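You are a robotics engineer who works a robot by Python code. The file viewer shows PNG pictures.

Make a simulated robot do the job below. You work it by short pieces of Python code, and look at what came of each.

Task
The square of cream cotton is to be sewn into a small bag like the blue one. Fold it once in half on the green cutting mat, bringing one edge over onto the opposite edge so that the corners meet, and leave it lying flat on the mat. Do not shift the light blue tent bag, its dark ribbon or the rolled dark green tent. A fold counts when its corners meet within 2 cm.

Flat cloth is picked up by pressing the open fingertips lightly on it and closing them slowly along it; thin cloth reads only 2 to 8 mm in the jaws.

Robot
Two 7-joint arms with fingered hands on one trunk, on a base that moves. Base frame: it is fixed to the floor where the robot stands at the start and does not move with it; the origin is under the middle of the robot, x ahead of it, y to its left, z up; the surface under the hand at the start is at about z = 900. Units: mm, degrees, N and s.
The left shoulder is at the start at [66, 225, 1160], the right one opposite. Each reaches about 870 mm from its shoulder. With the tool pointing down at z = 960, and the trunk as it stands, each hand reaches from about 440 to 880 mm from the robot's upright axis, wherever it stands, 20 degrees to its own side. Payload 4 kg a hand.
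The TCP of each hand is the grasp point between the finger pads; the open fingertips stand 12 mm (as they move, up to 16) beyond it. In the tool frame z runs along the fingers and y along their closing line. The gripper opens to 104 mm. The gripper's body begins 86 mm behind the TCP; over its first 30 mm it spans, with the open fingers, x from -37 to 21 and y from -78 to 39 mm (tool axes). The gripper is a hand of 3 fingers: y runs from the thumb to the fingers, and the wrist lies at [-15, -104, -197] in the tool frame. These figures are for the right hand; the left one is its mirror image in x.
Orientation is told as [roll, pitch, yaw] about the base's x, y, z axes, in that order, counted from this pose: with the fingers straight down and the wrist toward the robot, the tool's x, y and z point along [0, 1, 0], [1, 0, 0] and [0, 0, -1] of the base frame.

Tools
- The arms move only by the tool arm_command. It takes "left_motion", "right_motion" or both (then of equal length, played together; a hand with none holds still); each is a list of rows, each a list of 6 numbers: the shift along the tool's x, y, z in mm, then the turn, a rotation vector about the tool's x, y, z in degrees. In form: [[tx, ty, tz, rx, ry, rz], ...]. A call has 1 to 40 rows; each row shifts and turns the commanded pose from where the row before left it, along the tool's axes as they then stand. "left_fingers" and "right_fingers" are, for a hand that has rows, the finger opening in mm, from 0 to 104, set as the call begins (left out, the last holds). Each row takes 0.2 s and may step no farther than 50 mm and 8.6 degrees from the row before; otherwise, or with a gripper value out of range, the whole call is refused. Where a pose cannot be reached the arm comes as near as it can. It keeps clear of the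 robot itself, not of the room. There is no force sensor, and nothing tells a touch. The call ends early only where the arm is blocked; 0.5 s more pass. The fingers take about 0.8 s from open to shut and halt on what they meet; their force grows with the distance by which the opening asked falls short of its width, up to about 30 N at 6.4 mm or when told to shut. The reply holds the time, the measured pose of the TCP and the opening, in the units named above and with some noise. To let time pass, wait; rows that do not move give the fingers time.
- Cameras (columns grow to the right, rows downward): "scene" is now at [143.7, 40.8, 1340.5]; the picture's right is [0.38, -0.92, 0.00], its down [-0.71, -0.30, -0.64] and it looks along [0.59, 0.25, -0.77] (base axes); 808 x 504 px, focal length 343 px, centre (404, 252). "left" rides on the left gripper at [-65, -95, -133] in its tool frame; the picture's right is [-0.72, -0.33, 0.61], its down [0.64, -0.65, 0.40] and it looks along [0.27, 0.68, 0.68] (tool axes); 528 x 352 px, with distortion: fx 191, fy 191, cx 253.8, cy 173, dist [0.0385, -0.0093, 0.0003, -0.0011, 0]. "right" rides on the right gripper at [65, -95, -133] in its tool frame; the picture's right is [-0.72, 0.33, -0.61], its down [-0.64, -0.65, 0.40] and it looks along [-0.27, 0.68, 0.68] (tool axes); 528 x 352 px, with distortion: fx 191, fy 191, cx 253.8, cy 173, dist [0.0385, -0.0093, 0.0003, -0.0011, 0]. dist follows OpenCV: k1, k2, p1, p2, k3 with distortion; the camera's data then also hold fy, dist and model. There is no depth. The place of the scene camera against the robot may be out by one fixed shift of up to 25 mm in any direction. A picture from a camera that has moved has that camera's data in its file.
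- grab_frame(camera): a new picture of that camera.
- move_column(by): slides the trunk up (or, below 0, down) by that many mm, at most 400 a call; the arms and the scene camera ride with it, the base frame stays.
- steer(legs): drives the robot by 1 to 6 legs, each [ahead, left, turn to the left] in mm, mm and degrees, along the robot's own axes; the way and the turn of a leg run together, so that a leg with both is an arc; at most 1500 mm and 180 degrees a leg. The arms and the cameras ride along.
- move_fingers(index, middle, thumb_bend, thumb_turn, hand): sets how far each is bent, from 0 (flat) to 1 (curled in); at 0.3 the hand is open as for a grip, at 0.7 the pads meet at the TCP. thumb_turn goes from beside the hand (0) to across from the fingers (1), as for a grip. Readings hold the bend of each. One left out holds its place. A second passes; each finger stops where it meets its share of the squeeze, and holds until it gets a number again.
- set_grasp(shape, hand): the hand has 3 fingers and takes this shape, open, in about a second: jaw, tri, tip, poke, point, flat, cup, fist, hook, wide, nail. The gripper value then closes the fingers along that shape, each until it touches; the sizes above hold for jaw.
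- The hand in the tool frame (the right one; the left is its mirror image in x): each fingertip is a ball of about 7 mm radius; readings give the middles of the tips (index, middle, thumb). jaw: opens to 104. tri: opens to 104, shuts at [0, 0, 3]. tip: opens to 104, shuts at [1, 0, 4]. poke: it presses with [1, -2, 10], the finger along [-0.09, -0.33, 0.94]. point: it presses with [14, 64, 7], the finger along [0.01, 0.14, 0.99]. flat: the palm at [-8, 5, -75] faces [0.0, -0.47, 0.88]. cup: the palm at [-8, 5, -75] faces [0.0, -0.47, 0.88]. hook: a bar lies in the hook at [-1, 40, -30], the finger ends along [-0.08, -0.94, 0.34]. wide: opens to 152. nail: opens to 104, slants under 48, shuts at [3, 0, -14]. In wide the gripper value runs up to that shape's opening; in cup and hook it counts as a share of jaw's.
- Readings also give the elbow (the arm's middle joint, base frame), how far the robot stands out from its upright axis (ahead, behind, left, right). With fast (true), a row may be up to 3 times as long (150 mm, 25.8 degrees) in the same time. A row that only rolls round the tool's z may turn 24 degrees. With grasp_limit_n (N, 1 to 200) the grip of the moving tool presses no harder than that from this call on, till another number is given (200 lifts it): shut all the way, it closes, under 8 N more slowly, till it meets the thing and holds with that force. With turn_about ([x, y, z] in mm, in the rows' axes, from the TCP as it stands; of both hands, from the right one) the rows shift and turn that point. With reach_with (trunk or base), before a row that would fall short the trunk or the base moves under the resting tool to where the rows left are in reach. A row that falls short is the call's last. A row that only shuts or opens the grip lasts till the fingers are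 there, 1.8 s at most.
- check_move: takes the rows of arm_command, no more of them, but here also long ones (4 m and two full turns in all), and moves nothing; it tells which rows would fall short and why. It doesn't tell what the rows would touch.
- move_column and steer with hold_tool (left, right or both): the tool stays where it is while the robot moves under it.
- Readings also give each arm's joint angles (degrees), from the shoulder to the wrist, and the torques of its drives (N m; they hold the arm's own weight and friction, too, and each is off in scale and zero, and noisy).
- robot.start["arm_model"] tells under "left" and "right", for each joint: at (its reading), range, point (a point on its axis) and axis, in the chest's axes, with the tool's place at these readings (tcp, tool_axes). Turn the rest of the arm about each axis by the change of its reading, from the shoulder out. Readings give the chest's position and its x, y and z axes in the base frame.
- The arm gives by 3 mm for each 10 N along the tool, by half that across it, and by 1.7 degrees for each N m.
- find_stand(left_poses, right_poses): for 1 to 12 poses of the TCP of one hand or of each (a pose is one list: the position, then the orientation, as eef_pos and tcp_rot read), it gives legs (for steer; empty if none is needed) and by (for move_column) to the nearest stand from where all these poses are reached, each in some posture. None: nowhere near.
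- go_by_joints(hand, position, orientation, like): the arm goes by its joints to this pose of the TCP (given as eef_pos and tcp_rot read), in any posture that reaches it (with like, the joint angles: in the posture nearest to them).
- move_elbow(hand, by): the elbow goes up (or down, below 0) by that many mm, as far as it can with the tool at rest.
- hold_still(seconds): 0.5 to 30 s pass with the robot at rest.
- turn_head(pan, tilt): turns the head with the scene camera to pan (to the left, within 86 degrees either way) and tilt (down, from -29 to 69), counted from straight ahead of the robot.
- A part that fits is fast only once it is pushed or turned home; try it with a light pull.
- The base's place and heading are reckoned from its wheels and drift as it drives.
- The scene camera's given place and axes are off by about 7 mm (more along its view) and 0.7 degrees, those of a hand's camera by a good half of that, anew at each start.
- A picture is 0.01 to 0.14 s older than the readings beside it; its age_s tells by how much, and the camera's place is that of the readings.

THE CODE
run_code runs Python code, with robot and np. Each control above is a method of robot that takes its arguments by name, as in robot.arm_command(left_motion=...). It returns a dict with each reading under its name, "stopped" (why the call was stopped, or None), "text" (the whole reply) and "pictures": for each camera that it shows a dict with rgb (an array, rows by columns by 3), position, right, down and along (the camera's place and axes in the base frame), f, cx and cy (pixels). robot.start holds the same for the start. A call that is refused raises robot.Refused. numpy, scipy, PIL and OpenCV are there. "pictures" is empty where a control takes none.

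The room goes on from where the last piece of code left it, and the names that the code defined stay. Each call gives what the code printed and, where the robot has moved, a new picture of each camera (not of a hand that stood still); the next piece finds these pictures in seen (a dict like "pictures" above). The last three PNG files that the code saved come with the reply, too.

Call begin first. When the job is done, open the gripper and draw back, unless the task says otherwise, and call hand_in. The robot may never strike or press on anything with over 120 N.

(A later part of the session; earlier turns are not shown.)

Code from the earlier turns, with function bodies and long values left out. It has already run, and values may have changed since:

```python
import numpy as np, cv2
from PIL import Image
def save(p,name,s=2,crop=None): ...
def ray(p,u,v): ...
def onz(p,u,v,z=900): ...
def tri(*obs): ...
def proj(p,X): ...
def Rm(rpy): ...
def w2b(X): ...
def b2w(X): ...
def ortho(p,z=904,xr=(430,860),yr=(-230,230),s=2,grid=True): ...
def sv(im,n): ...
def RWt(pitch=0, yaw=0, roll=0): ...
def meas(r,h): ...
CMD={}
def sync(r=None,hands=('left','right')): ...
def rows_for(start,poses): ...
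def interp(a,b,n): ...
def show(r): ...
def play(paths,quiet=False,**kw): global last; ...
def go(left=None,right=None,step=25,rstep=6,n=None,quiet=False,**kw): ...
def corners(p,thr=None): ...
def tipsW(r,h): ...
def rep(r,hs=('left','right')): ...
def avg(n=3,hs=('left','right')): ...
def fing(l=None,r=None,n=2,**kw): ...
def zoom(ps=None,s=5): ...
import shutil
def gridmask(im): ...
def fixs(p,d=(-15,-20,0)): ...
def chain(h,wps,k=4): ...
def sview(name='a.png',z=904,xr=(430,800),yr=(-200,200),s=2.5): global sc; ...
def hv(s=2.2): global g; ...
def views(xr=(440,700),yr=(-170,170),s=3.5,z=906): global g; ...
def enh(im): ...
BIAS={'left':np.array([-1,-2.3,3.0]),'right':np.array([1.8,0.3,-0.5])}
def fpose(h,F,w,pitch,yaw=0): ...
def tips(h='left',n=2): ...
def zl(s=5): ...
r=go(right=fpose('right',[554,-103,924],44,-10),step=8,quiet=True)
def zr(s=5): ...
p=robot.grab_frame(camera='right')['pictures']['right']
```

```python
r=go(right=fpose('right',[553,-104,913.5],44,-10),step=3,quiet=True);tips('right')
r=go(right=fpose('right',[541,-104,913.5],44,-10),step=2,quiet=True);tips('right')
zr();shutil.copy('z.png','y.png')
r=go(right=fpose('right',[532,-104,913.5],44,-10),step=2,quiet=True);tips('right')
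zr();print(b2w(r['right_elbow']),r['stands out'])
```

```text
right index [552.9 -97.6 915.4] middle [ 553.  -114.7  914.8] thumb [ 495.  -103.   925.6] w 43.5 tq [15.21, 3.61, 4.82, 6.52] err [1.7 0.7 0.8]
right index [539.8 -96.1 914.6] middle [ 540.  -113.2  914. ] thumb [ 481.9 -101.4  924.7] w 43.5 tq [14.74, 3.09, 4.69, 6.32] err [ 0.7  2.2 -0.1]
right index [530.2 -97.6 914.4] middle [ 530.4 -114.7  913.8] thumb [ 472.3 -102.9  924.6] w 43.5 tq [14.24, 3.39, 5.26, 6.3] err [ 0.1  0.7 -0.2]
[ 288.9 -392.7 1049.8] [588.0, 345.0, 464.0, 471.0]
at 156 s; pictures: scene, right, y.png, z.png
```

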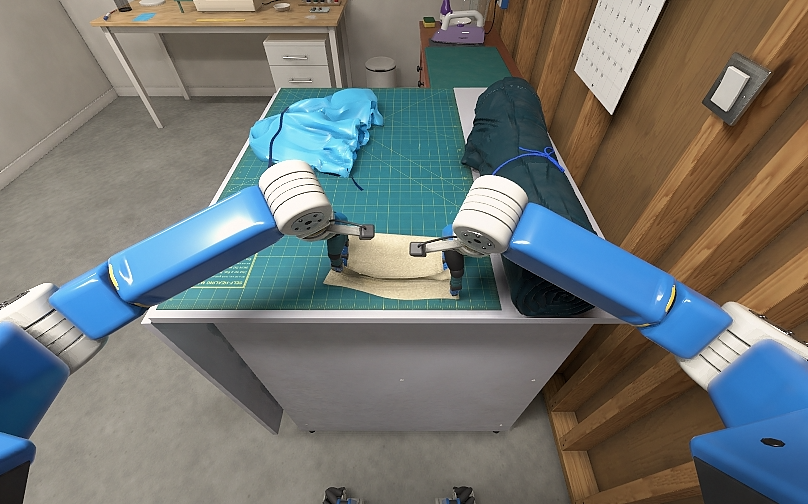

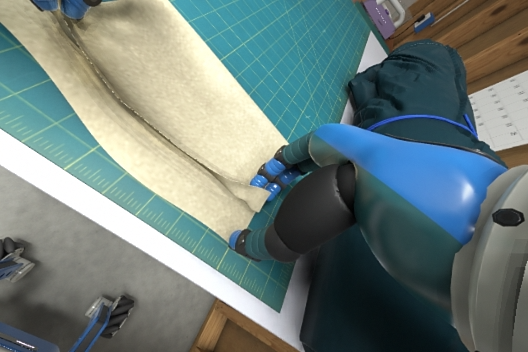

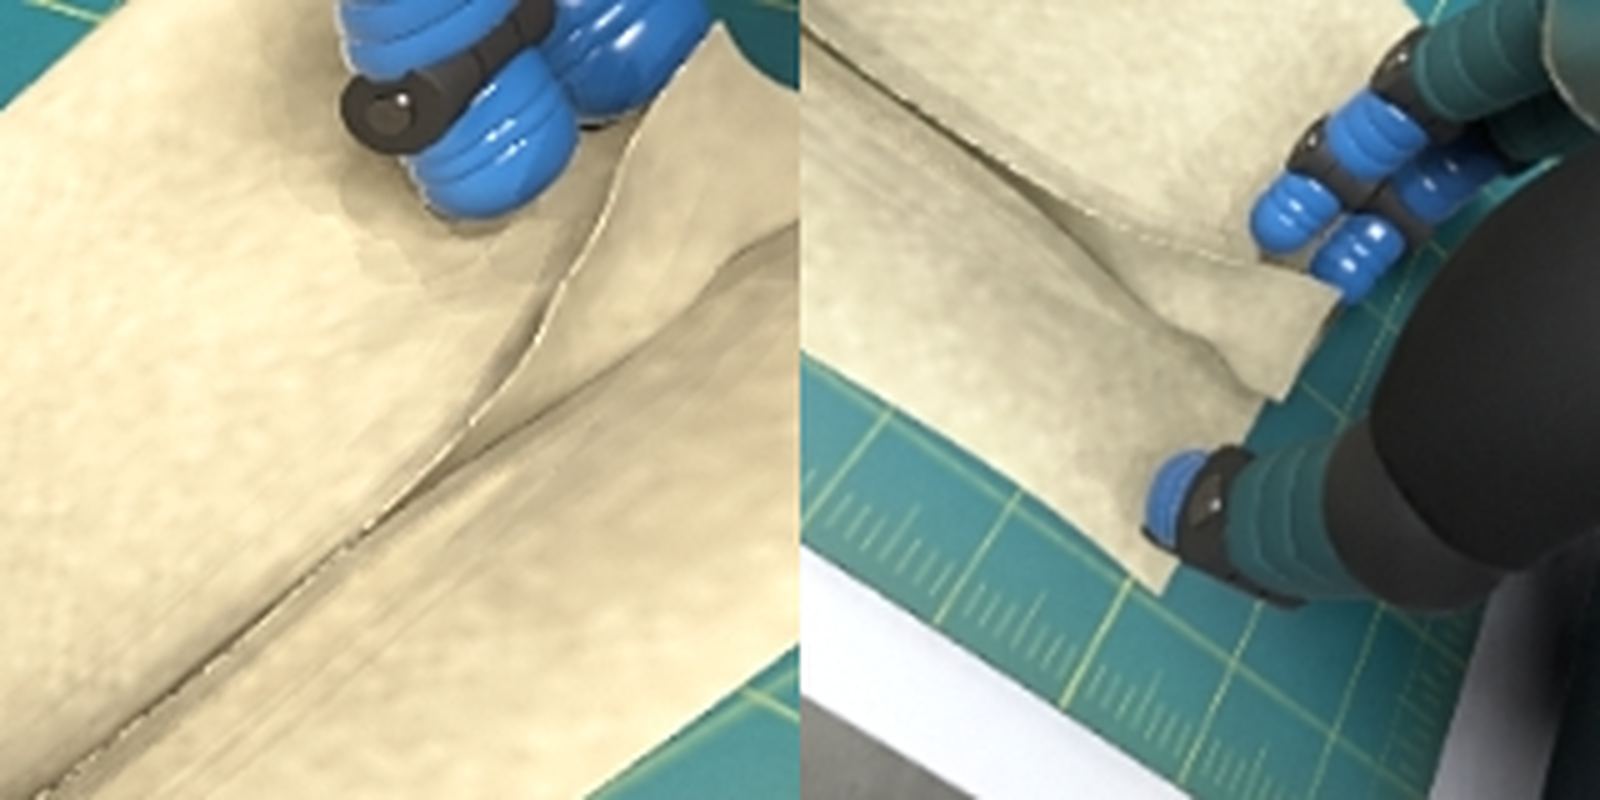

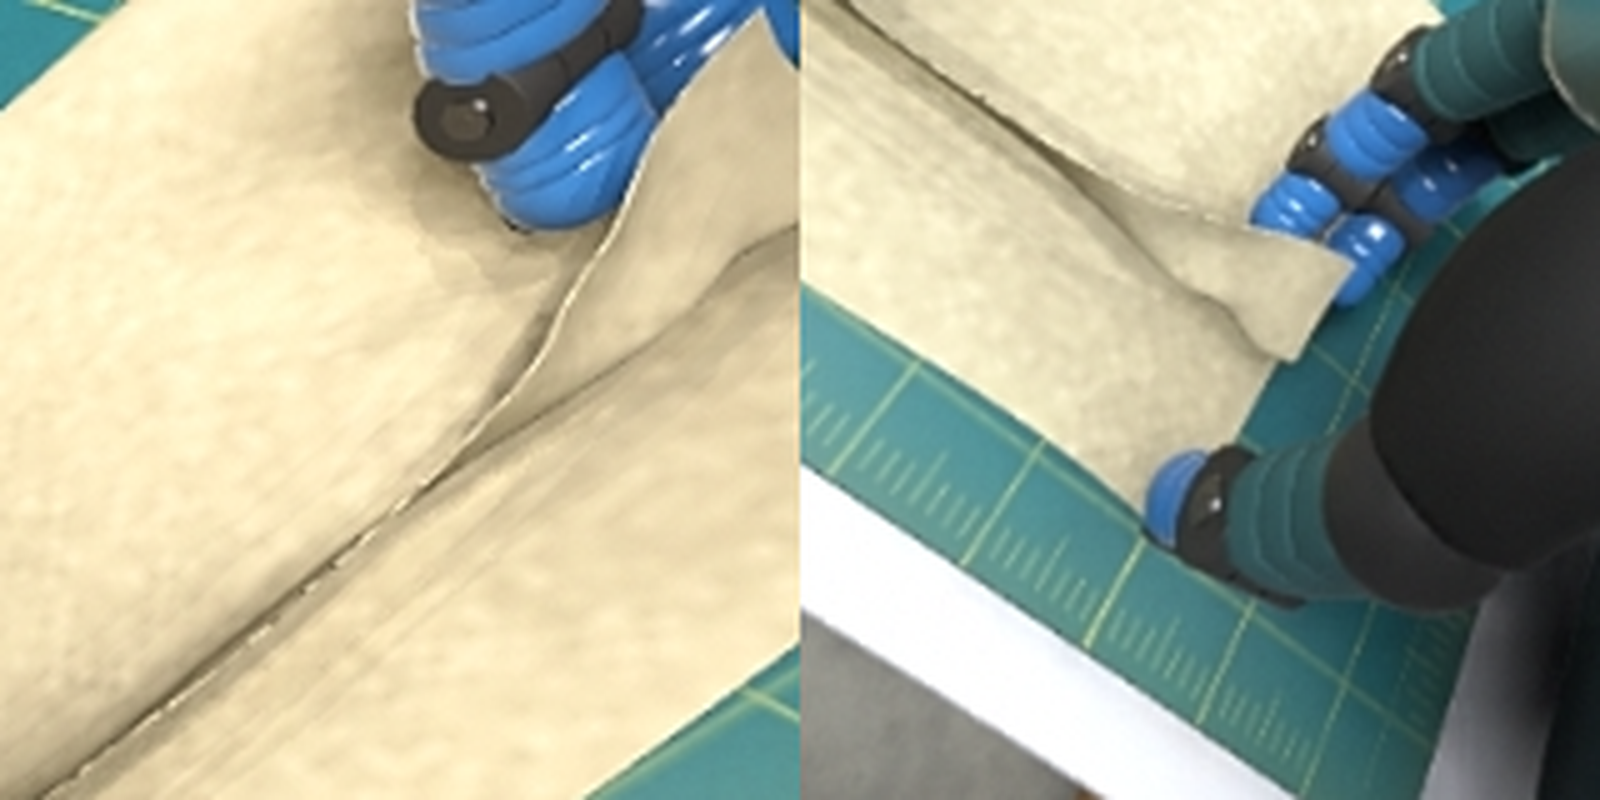

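```python
for w,F in ((36,[530,-104,914]),(28,[528,-104,914.5]),(20,[526,-104,915.5]),(13,[524,-104,916.5])):
    go(right=fpose('right',F,w,-10),n=2,quiet=True);fing(None,w)
tips('right');zr()
```

```text
right index [522.5 -96.8 918.7] middle [ 522.6 -113.7  917.7] thumb [ 496.2 -103.   923.6] w 12.7 tq [14.73, 3.3, 4.39, 5.98] err [1.  1.7 0.5]
at 164 s; pictures: scene, right, z.png
```

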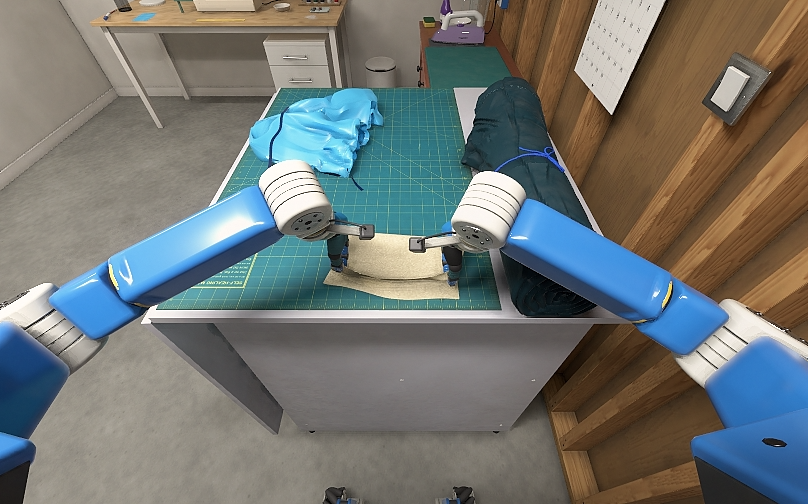

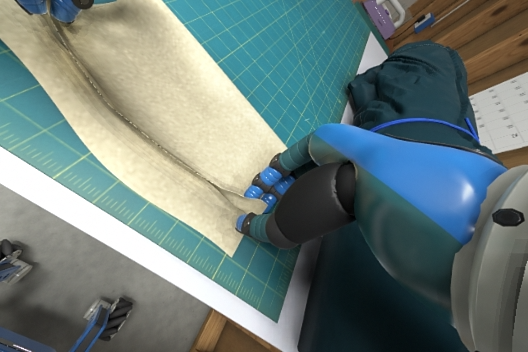

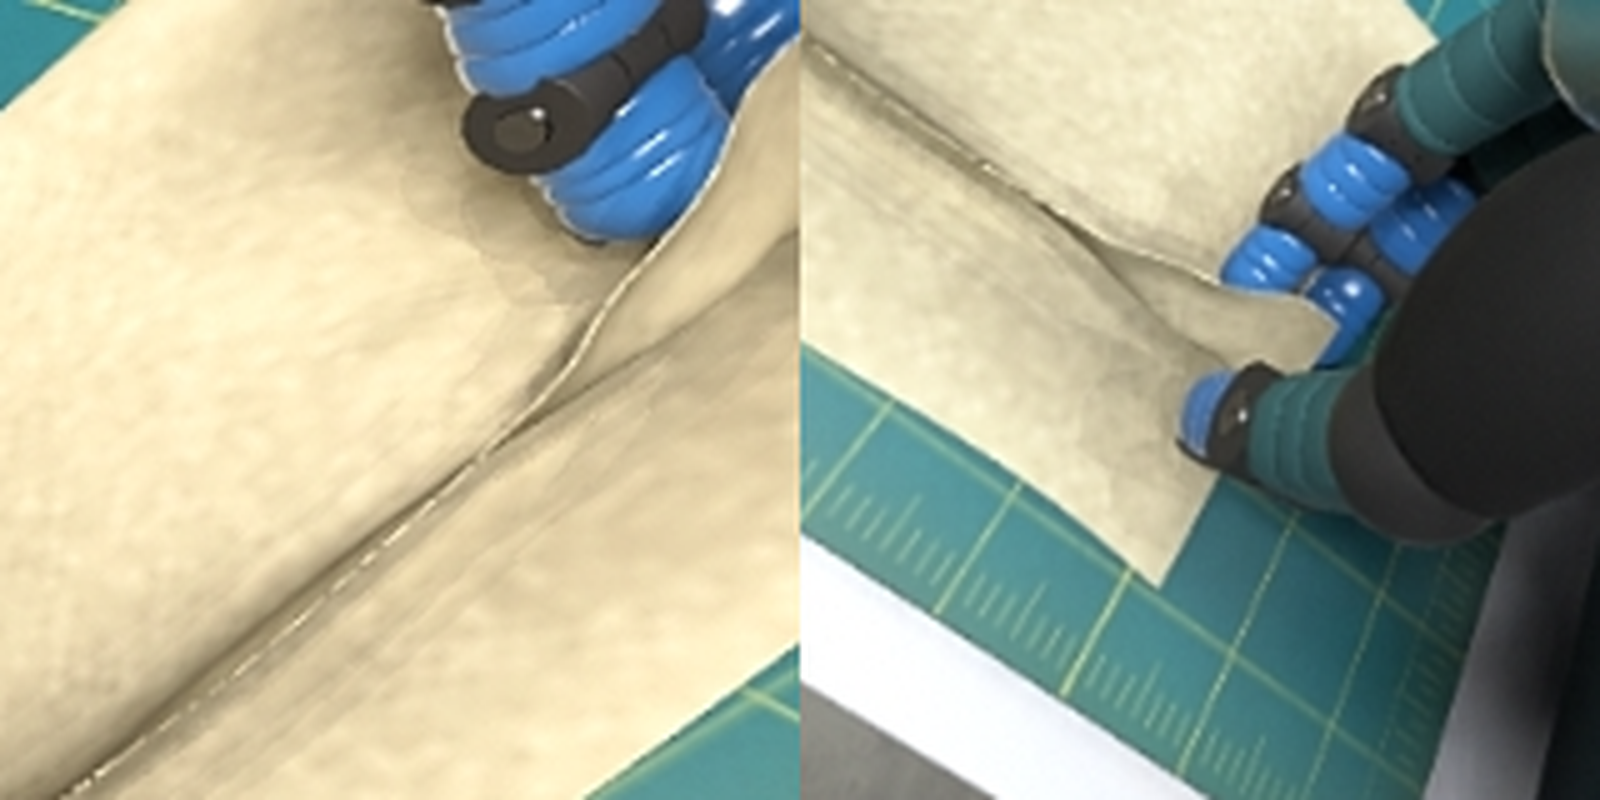

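```python
go(right=fpose('right',[524.5,-105,915],13,-4),n=4,quiet=True);tips('right')
fing(None,7);fing(None,0,n=4,grasp_limit_n=10)
tips('right');zr();shutil.copy('z.png','y.png')
# test lift
r=go(left=(CMD['left'][0]+[0,0,14],RWt(0)),right=(CMD['right'][0]+[0,0,16],RWt(0)),n=8)
zoom()
```

```text
right index [524.1 -99.2 916.6] middle [ 524.8 -115.7  915.9] thumb [ 494.9 -105.4  918.5] w 12.7 tq [13.64, 3.68, 4.42, 6.34] err [1.6 0.1 0.3]
right index [ 517.6 -100.5  917.5] middle [ 515.8 -115.6  916.9] thumb [ 507.7 -104.5  920.7] w 2.8 tq [13.97, 3.49, 4.39, 6.64] err [1.6 0.1 0.3]
left pos [532.9  98.2 938.9] err [-1.5 -3.1  2.6] rpy [ 0.1  0.1 -0.1] w 1.3 tips [[-6.0, 5.8, 3.3], [11.5, 5.8, 2.1], [-0.8, -4.5, 2.2]]
right pos [ 510.6 -103.2  936.4] err [ 1.1  2.1 -0. ] rpy [0.1 0.  0.3] w 2.8 tips [[4.6, 6.8, 2.7], [-10.5, 4.9, 3.4], [0.7, -3.4, 0.2]]
at 173 s; pictures: scene, right, left, y.png, z.png
```

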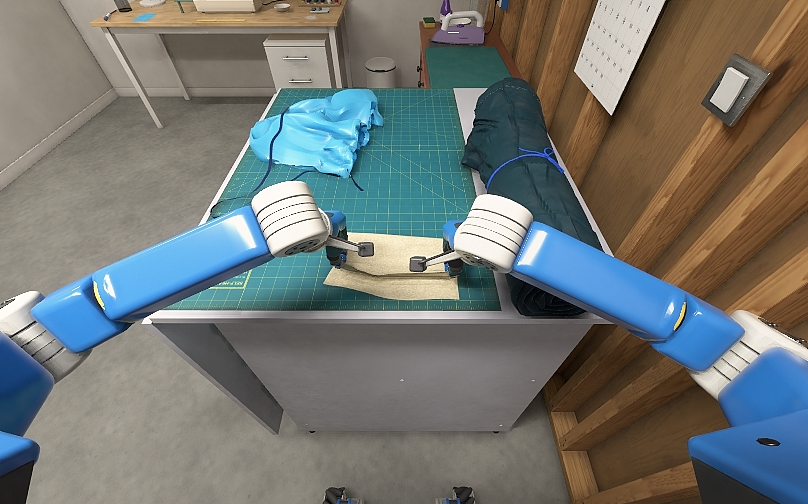

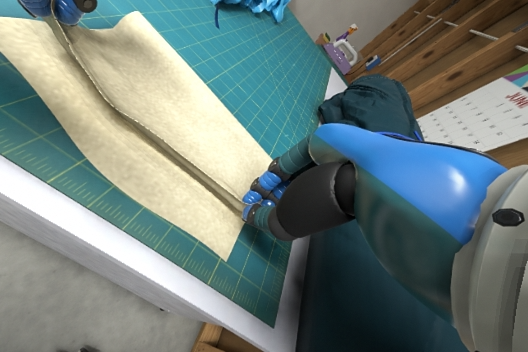

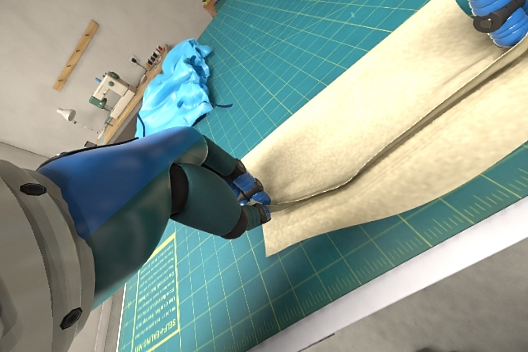

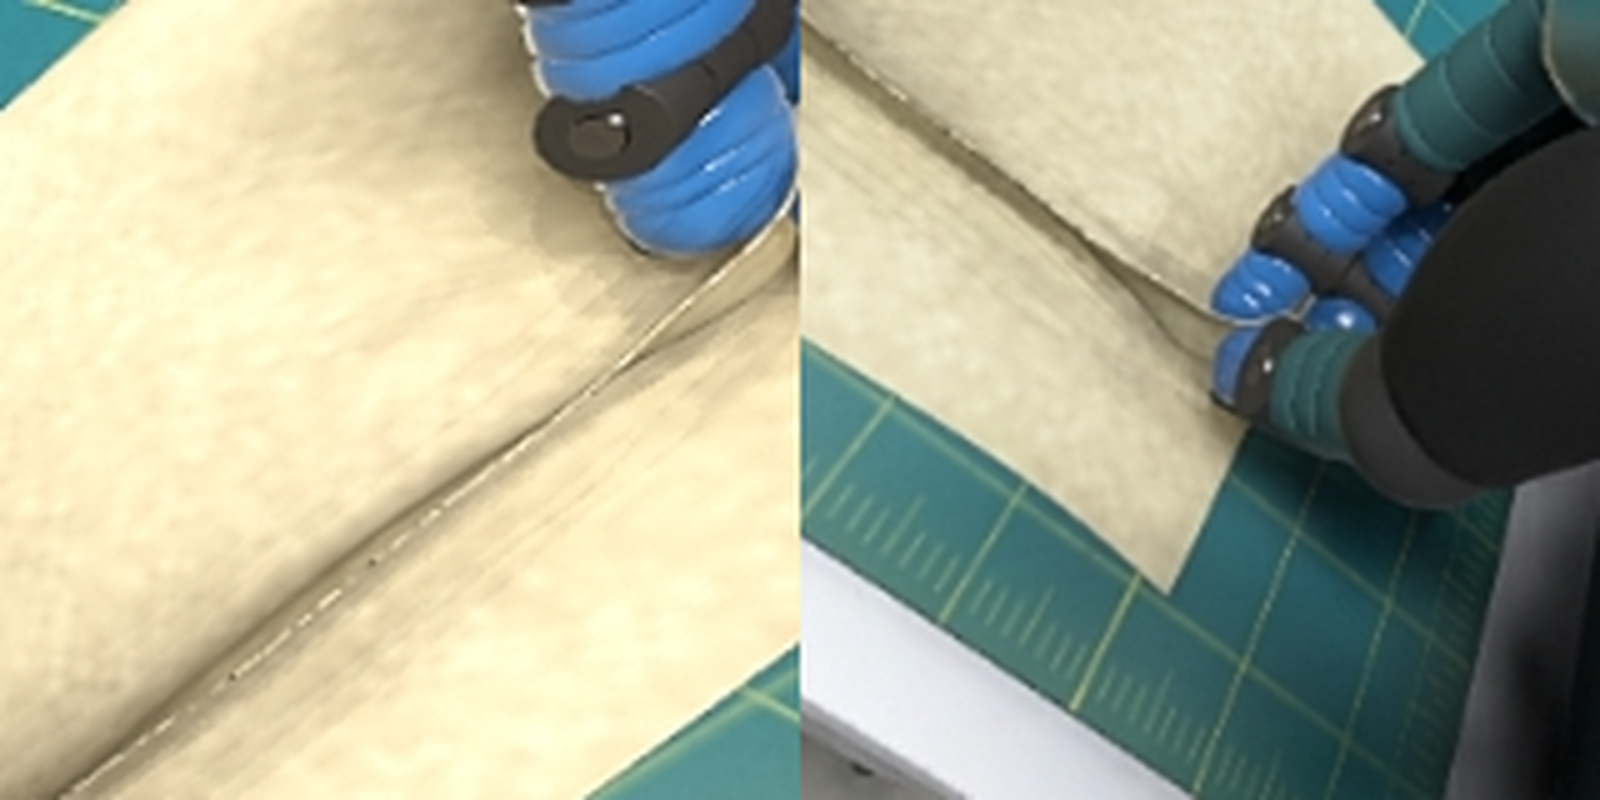

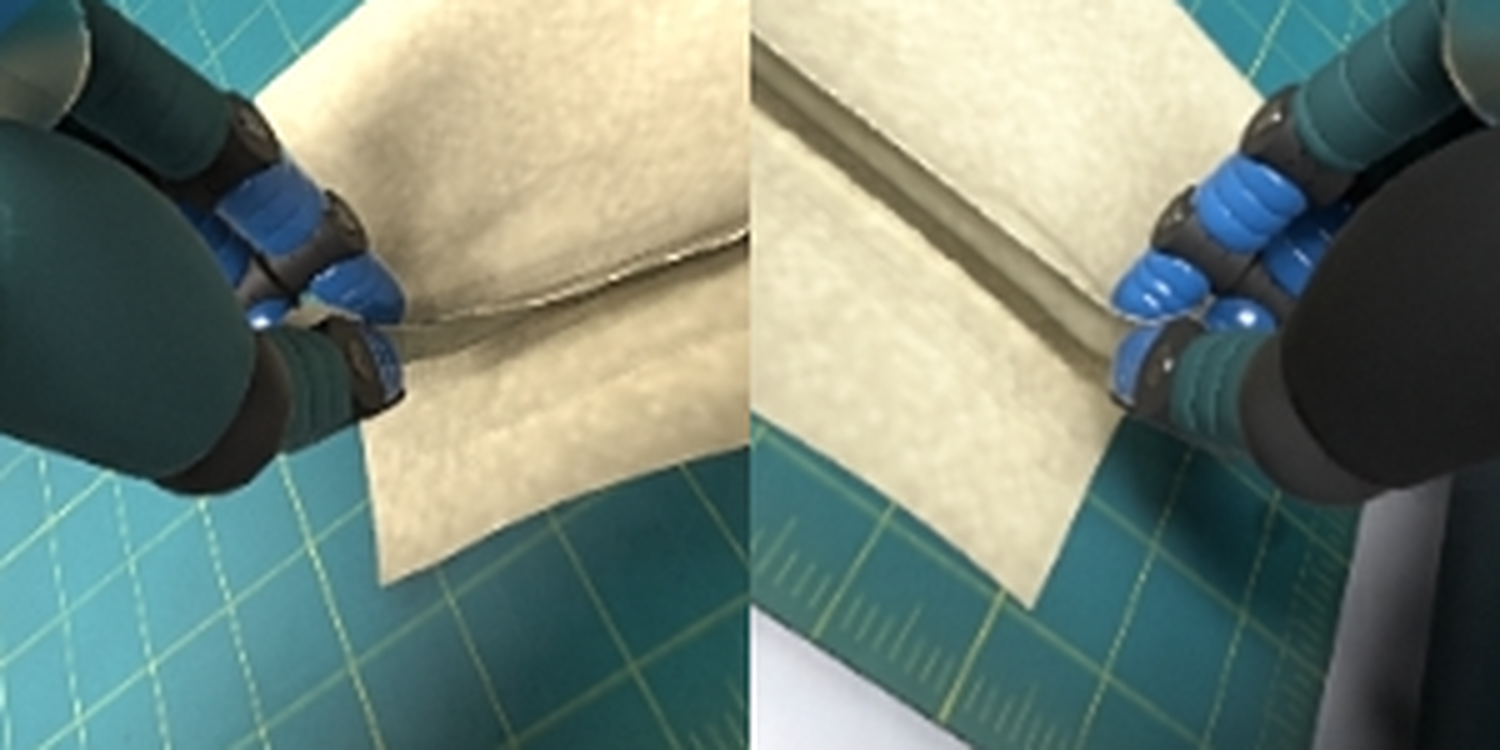

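```python
def A(h,wps): return [(np.array(p,float)-BIAS[h],a) for p,a in wps]
r=play({'left':chain('left',A('left',[([536,105,950],3),([550,106,977],8),([583,104,1005],12),([612,102,1016],14)]),6),
        'right':chain('right',A('right',[([513,-104,950],3),([522,-105,977],8),([553,-107,1005],12),([582,-109,1017],14)]),6)})
print(b2w(r['right_elbow']),r['stands out'])
sview();hv()
```

```text
left pos [ 612.6  102.4 1017.7] err [-0.4 -1.9  4.7] rpy [ -0.2 -13.9  -0.1] w 1.3 tips [[-6.0, 5.8, 3.3], [11.6, 4.9, 3.2], [-0.8, -4.5, 2.2]]
right pos [ 581.8 -107.2 1017.2] err [ 1.6  2.1 -0.3] rpy [  0.  -14.    0.4] w 2.8 tips [[4.6, 6.8, 2.7], [-10.5, 4.9, 3.4], [0.7, -3.4, 0.2]]
[ 308.6 -400.6 1081.2] [650.0, 345.0, 472.0, 478.0]
at 178 s; pictures: scene, right, left, a.png, l.png, r.png
```

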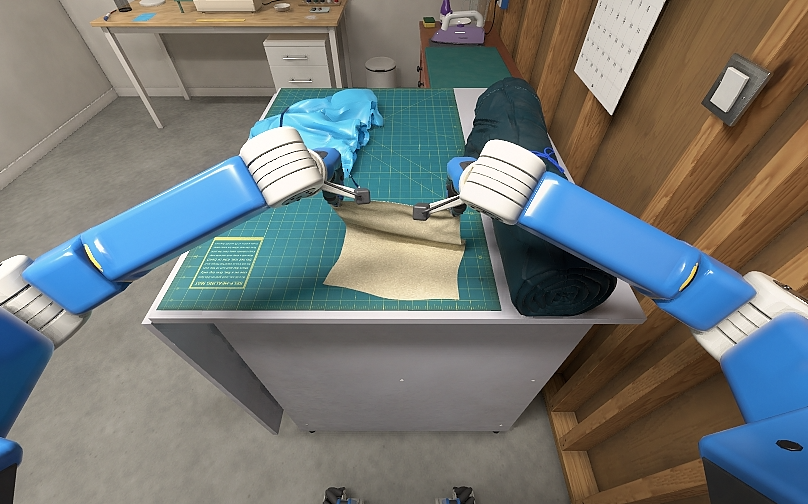

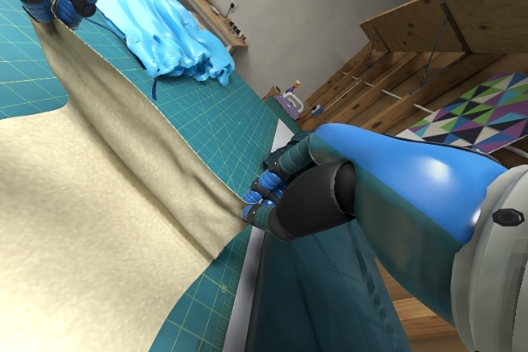

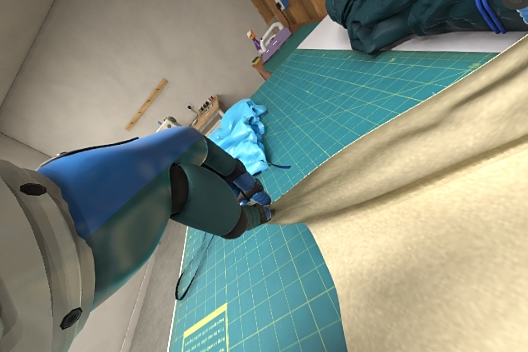

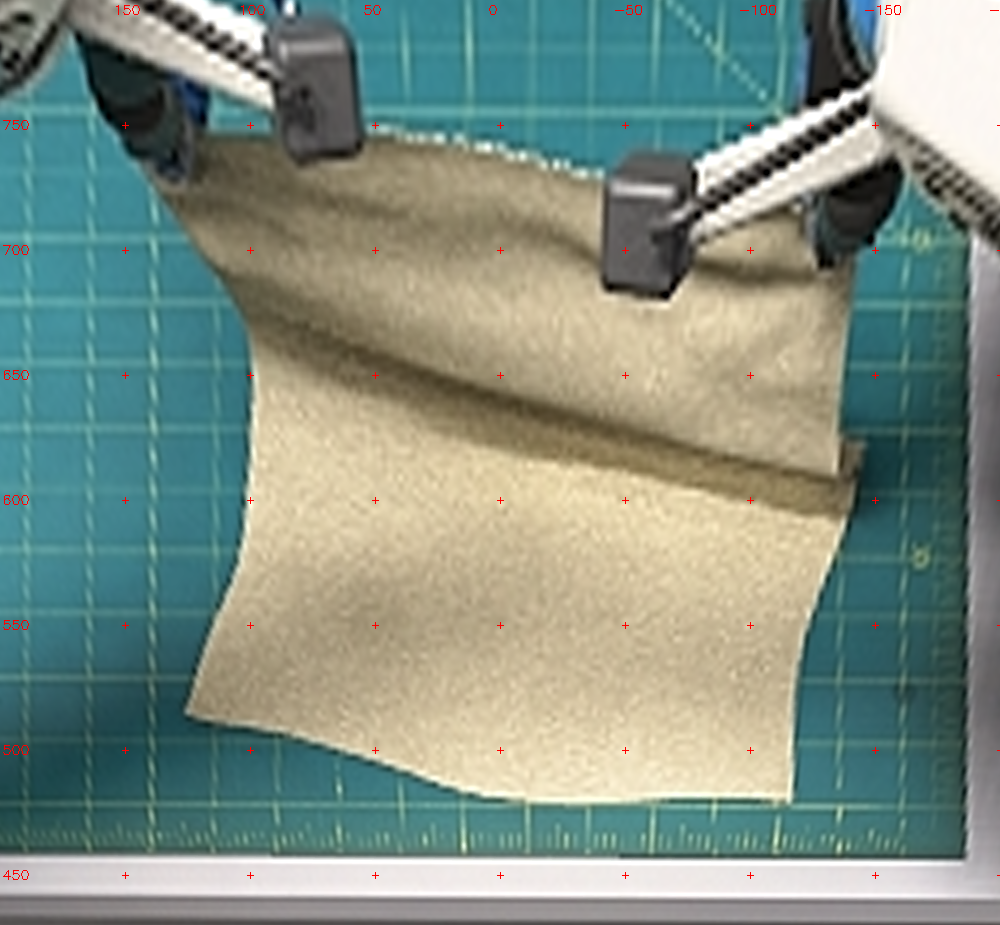

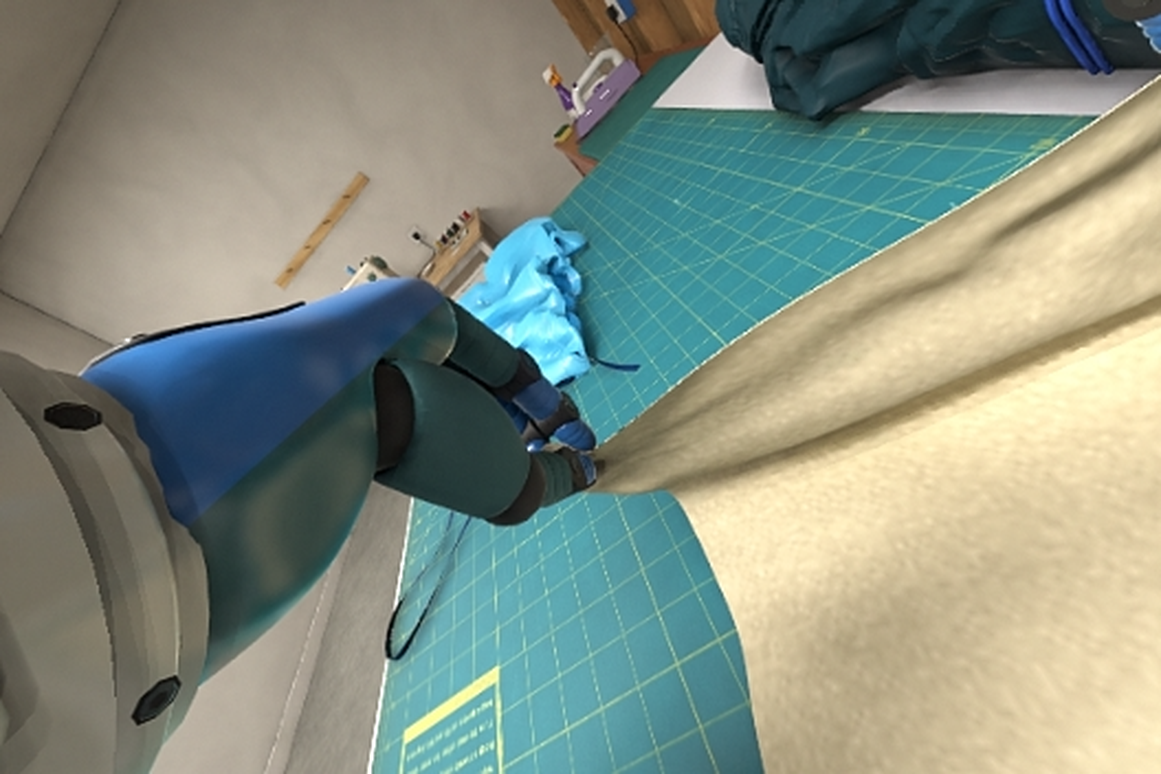

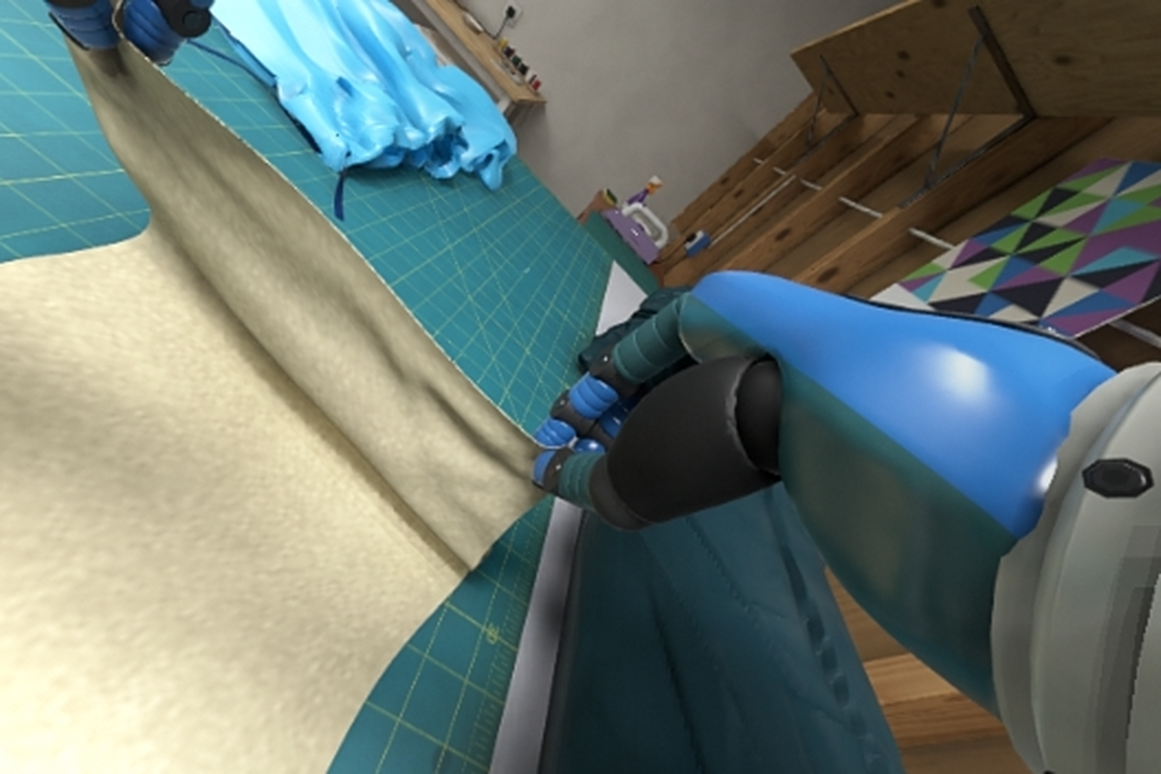

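```python
r=play({'left':chain('left',A('left',[([585,103,1001],(18,-3)),([556,104,974],(24,-5)),([537,105,945],(30,-7)),([528,105,930],(33,-8))]),6),
        'right':chain('right',A('right',[([550,-109,1005],(18,-3)),([517,-109,976],(24,-5)),([497,-108,945],(30,-7)),([489,-108,930],(33,-8))]),6)})
print(b2w(r['right_elbow']),r['stands out'])
sview(xr=(430,700),s=3);zoom()
```

```text
left pos [525.8 104.1 930.2] err [-3.2 -3.2  3.2] rpy [ -0.2 -32.9  -7.5] w 1.3 tips [[-6.0, 5.8, 3.3], [11.6, 4.9, 3.2], [-0.8, -4.5, 2.2]]
right pos [ 489.3 -106.2  930.4] err [ 2.1  2.1 -0.1] rpy [ -0.2 -32.9  -7.8] w 2.8 tips [[4.6, 6.8, 2.7], [-11.9, 4.7, 2.0], [0.7, -3.4, 0.2]]
[ 236.2 -409.5 1009.5] [553.0, 345.0, 519.0, 479.0]
at 183 s; pictures: scene, right, left, a.png, z.png
```

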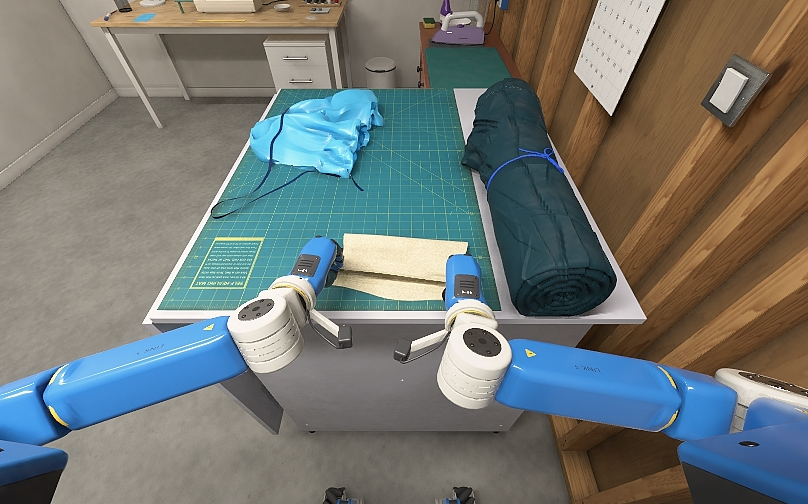

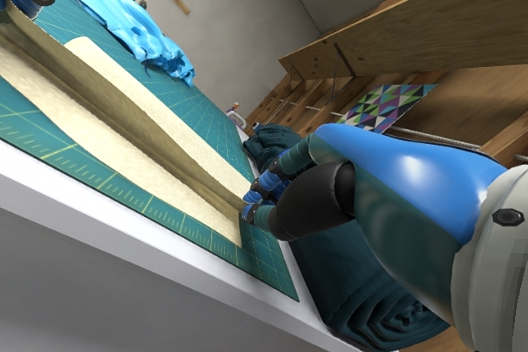

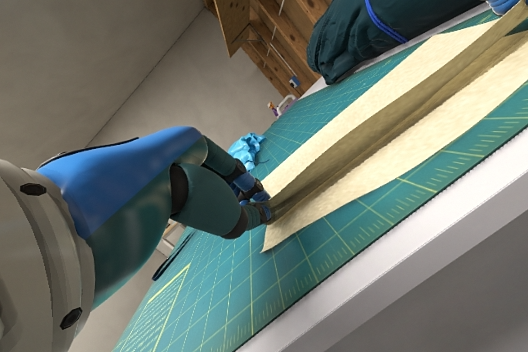

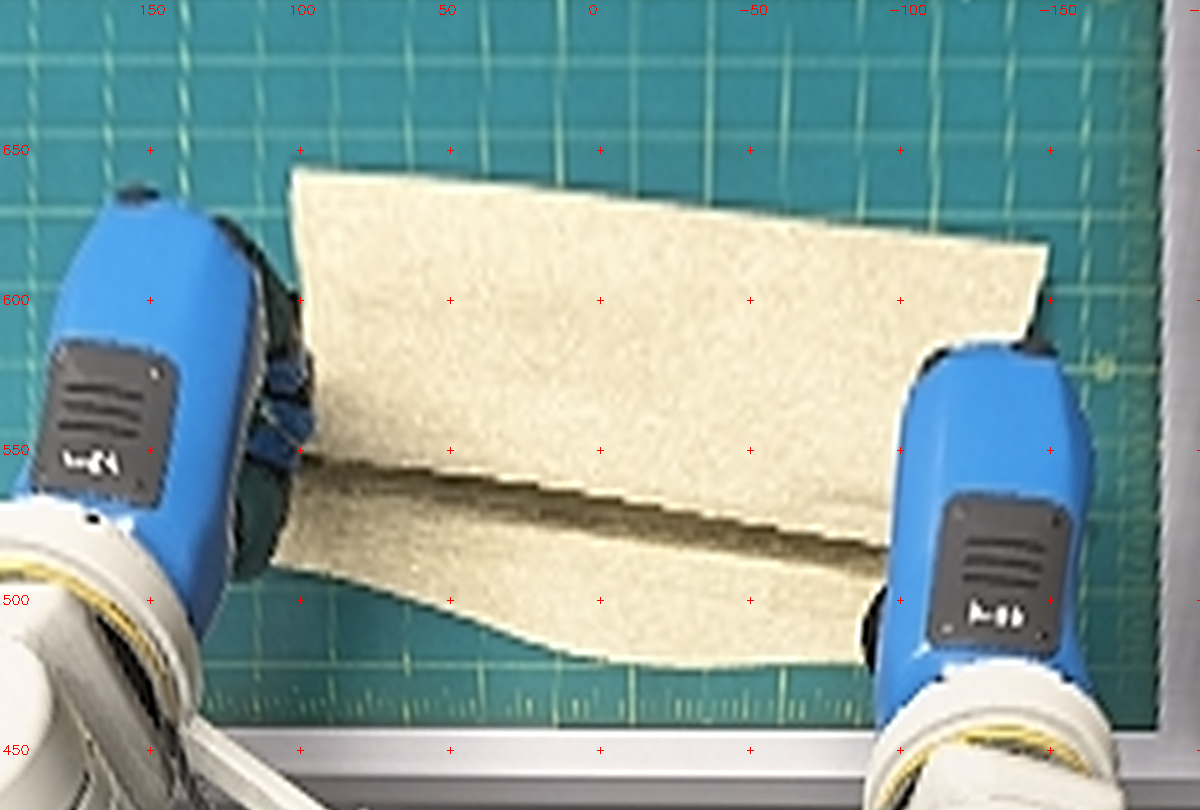

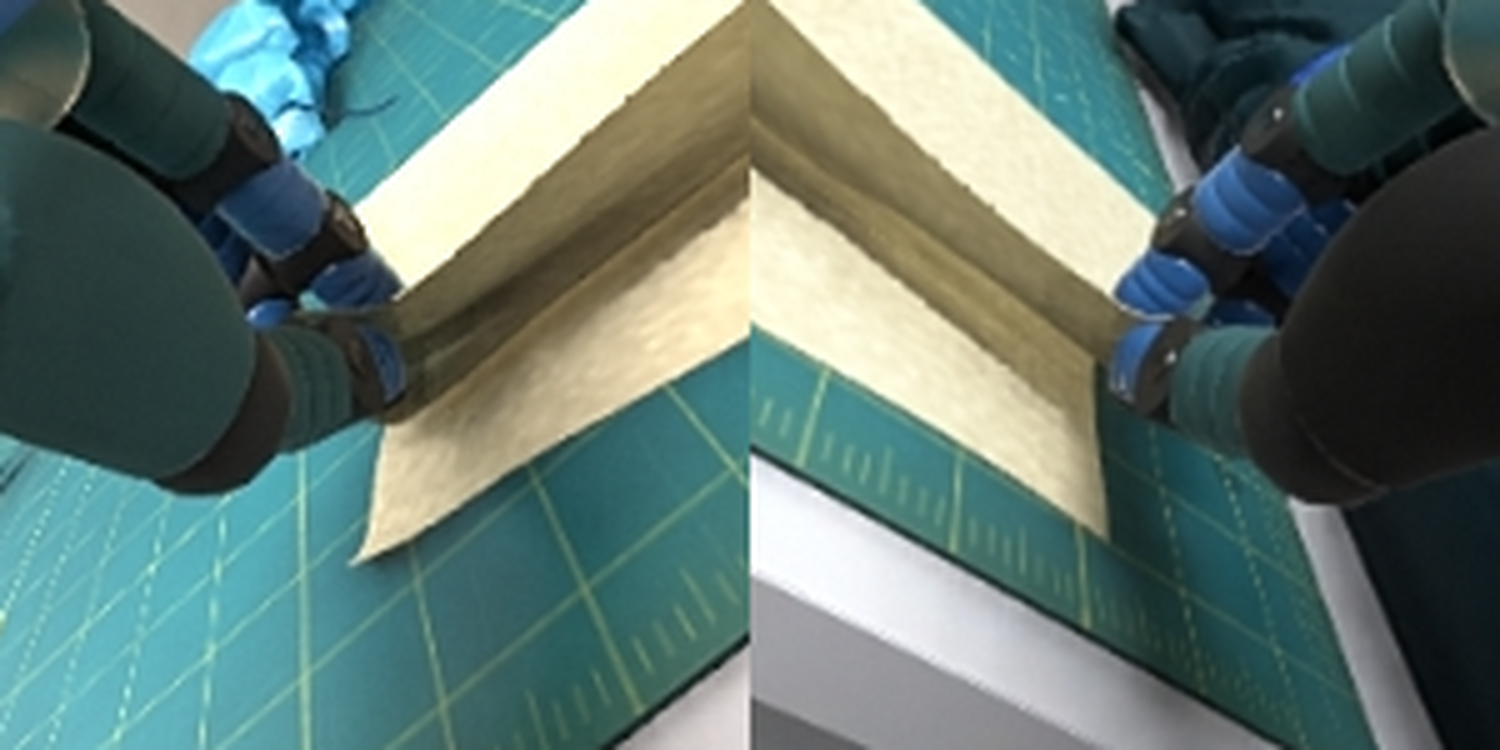

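```python
r=play({'left':chain('left',A('left',[([548,105,965],(26,-7)),([585,101,1003],(18,-6)),([618,97,1017],(14,-5)),([652,93,1012],(10,-5)),([676,90,990],(8,-5))]),6),
        'right':chain('right',A('right',[([510,-108,966],(26,-7)),([548,-112,1006],(18,-6)),([582,-116,1021],(14,-5)),([616,-120,1016],(10,-5)),([641,-122,994],(8,-5))]),6)})
print(b2w(r['right_elbow']),r['stands out'])
sview();hv(1.8)
```

```text
left pos [676.2  91.9 987.8] err [-0.8 -0.4  0.8] rpy [ 0.  -7.8 -4.9] w 1.3 tips [[-6.0, 5.8, 3.3], [11.6, 4.9, 3.2], [-0.8, -4.5, 2.2]]
right pos [ 641.6 -119.6  993.2] err [ 2.4  2.7 -1.3] rpy [-0.2 -8.  -4.9] w 2.8 tips [[4.6, 6.8, 2.7], [-11.9, 4.7, 2.0], [0.7, -3.4, 0.2]]
[ 329.6 -374.8 1083.2] [718.0, 345.0, 444.0, 450.0]
at 190 s; pictures: scene, right, left, a.png, l.png, r.png
```

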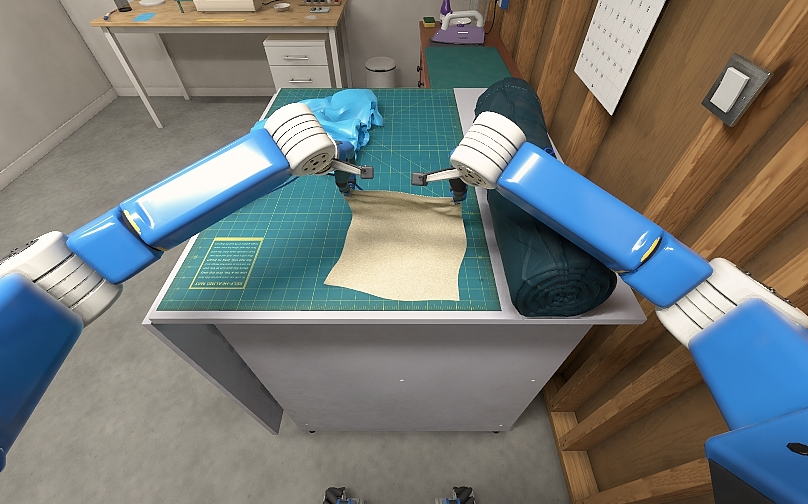

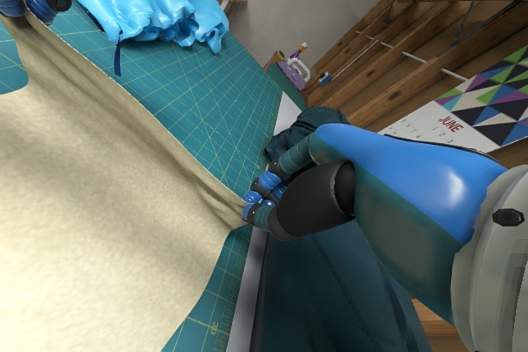

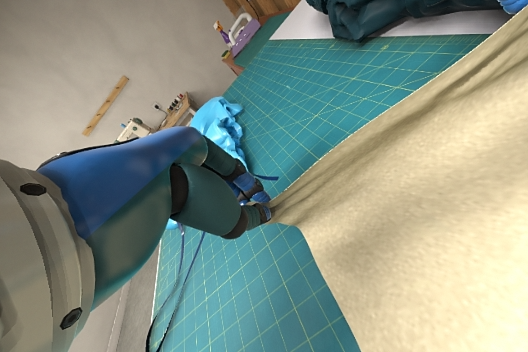

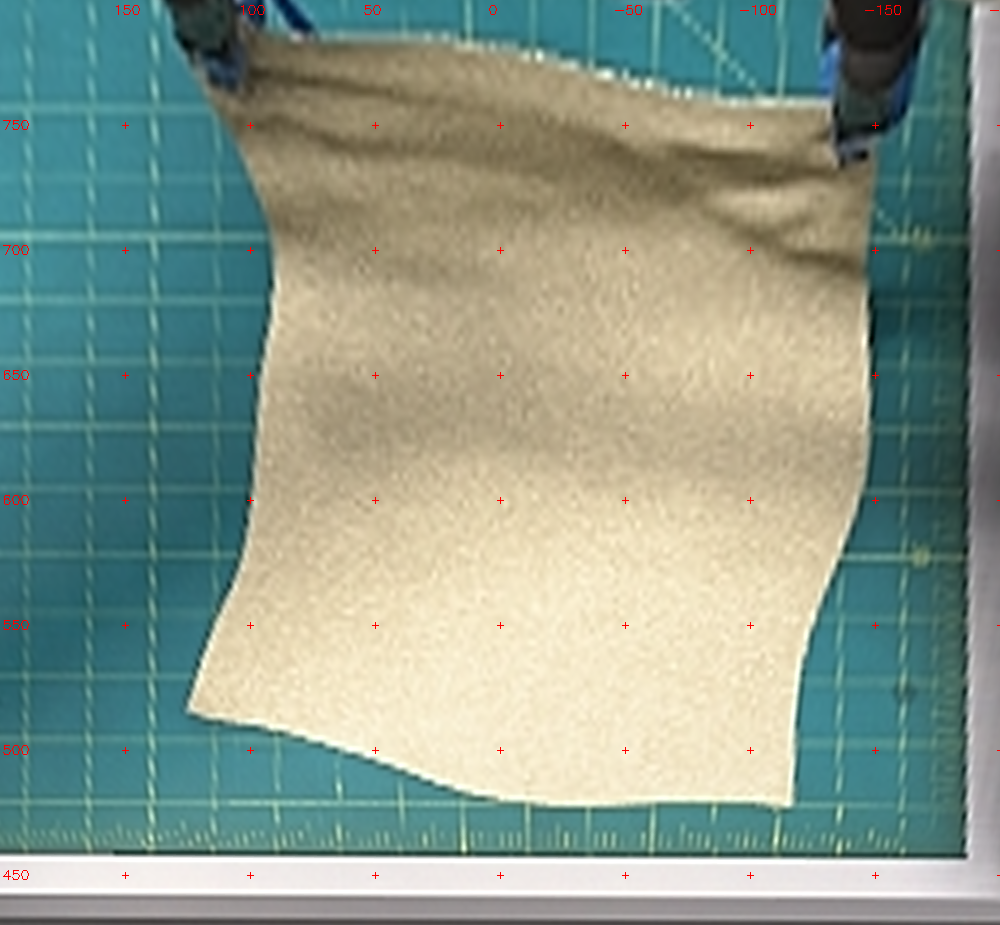

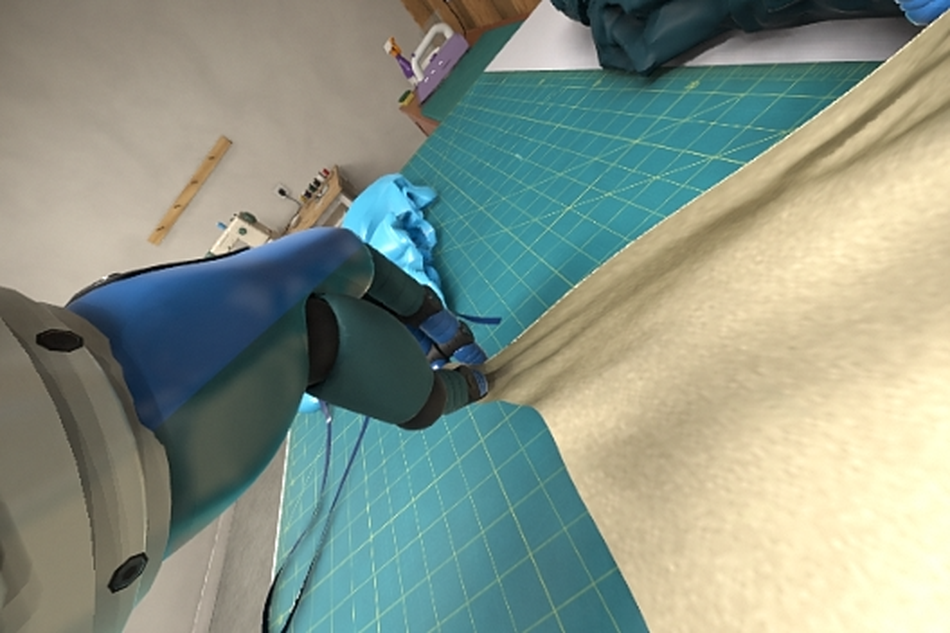

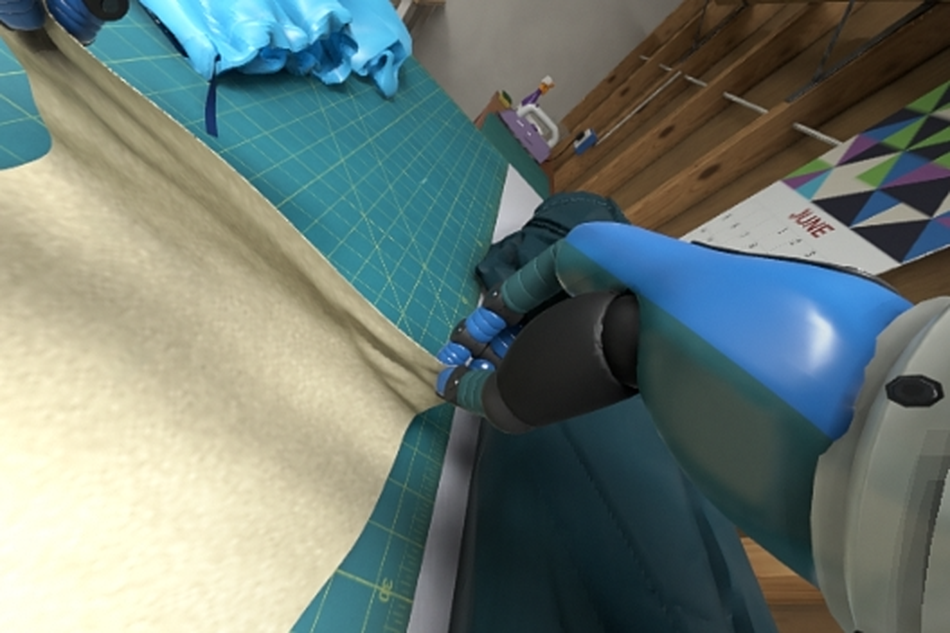

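```python
r=play({'left':chain('left',A('left',[([640,94,988],(14,-6)),([602,98,976],(22,-7)),([566,102,955],(30,-8)),([545,104,937],(35,-8))]),7),
        'right':chain('right',A('right',[([603,-117,992],(14,-6)),([564,-114,980],(22,-7)),([527,-111,957],(30,-8)),([505,-109,937],(35,-8))]),7)})
sview('b.png',xr=(430,700),s=3)
r=play({'left':chain('left',A('left',[([528,106,923],(38,-8))]),10),
        'right':chain('right',A('right',[([487,-108,923],(38,-8))]),10)})
print(b2w(r['right_elbow']),r['stands out'])
sview(xr=(430,700),s=3);zoom()
```

```text
left pos [544.8 106.4 937.2] err [-1.2  0.1  3.2] rpy [  0.1 -34.7  -8.1] w 1.3 tips [[-6.0, 5.8, 3.3], [11.6, 4.9, 3.2], [-0.8, -4.5, 2.2]]
right pos [ 505.7 -107.5  937.4] err [ 2.5  1.8 -0.1] rpy [  0.  -34.8  -7.7] w 2.8 tips [[4.6, 6.8, 2.7], [-11.9, 4.7, 2.0], [0.7, -3.4, 0.2]]
left pos [527.1 107.2 923.3] err [-1.9 -1.1  3.3] rpy [ -0.1 -37.9  -8.1] w 1.3 tips [[-6.0, 5.8, 3.3], [11.6, 4.9, 3.2], [-0.8, -4.5, 2.2]]
right pos [ 486.8 -106.5  922.2] err [ 1.6  1.8 -1.3] rpy [  0.  -37.9  -8.3] w 2.8 tips [[4.6, 6.8, 2.7], [-11.9, 4.7, 2.0], [0.7, -3.4, 0.2]]
[ 220.2 -407.5  995.5] [550.0, 345.0, 519.0, 477.0]
at 199 s; pictures: scene, right, left, b.png, a.png, z.png
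```

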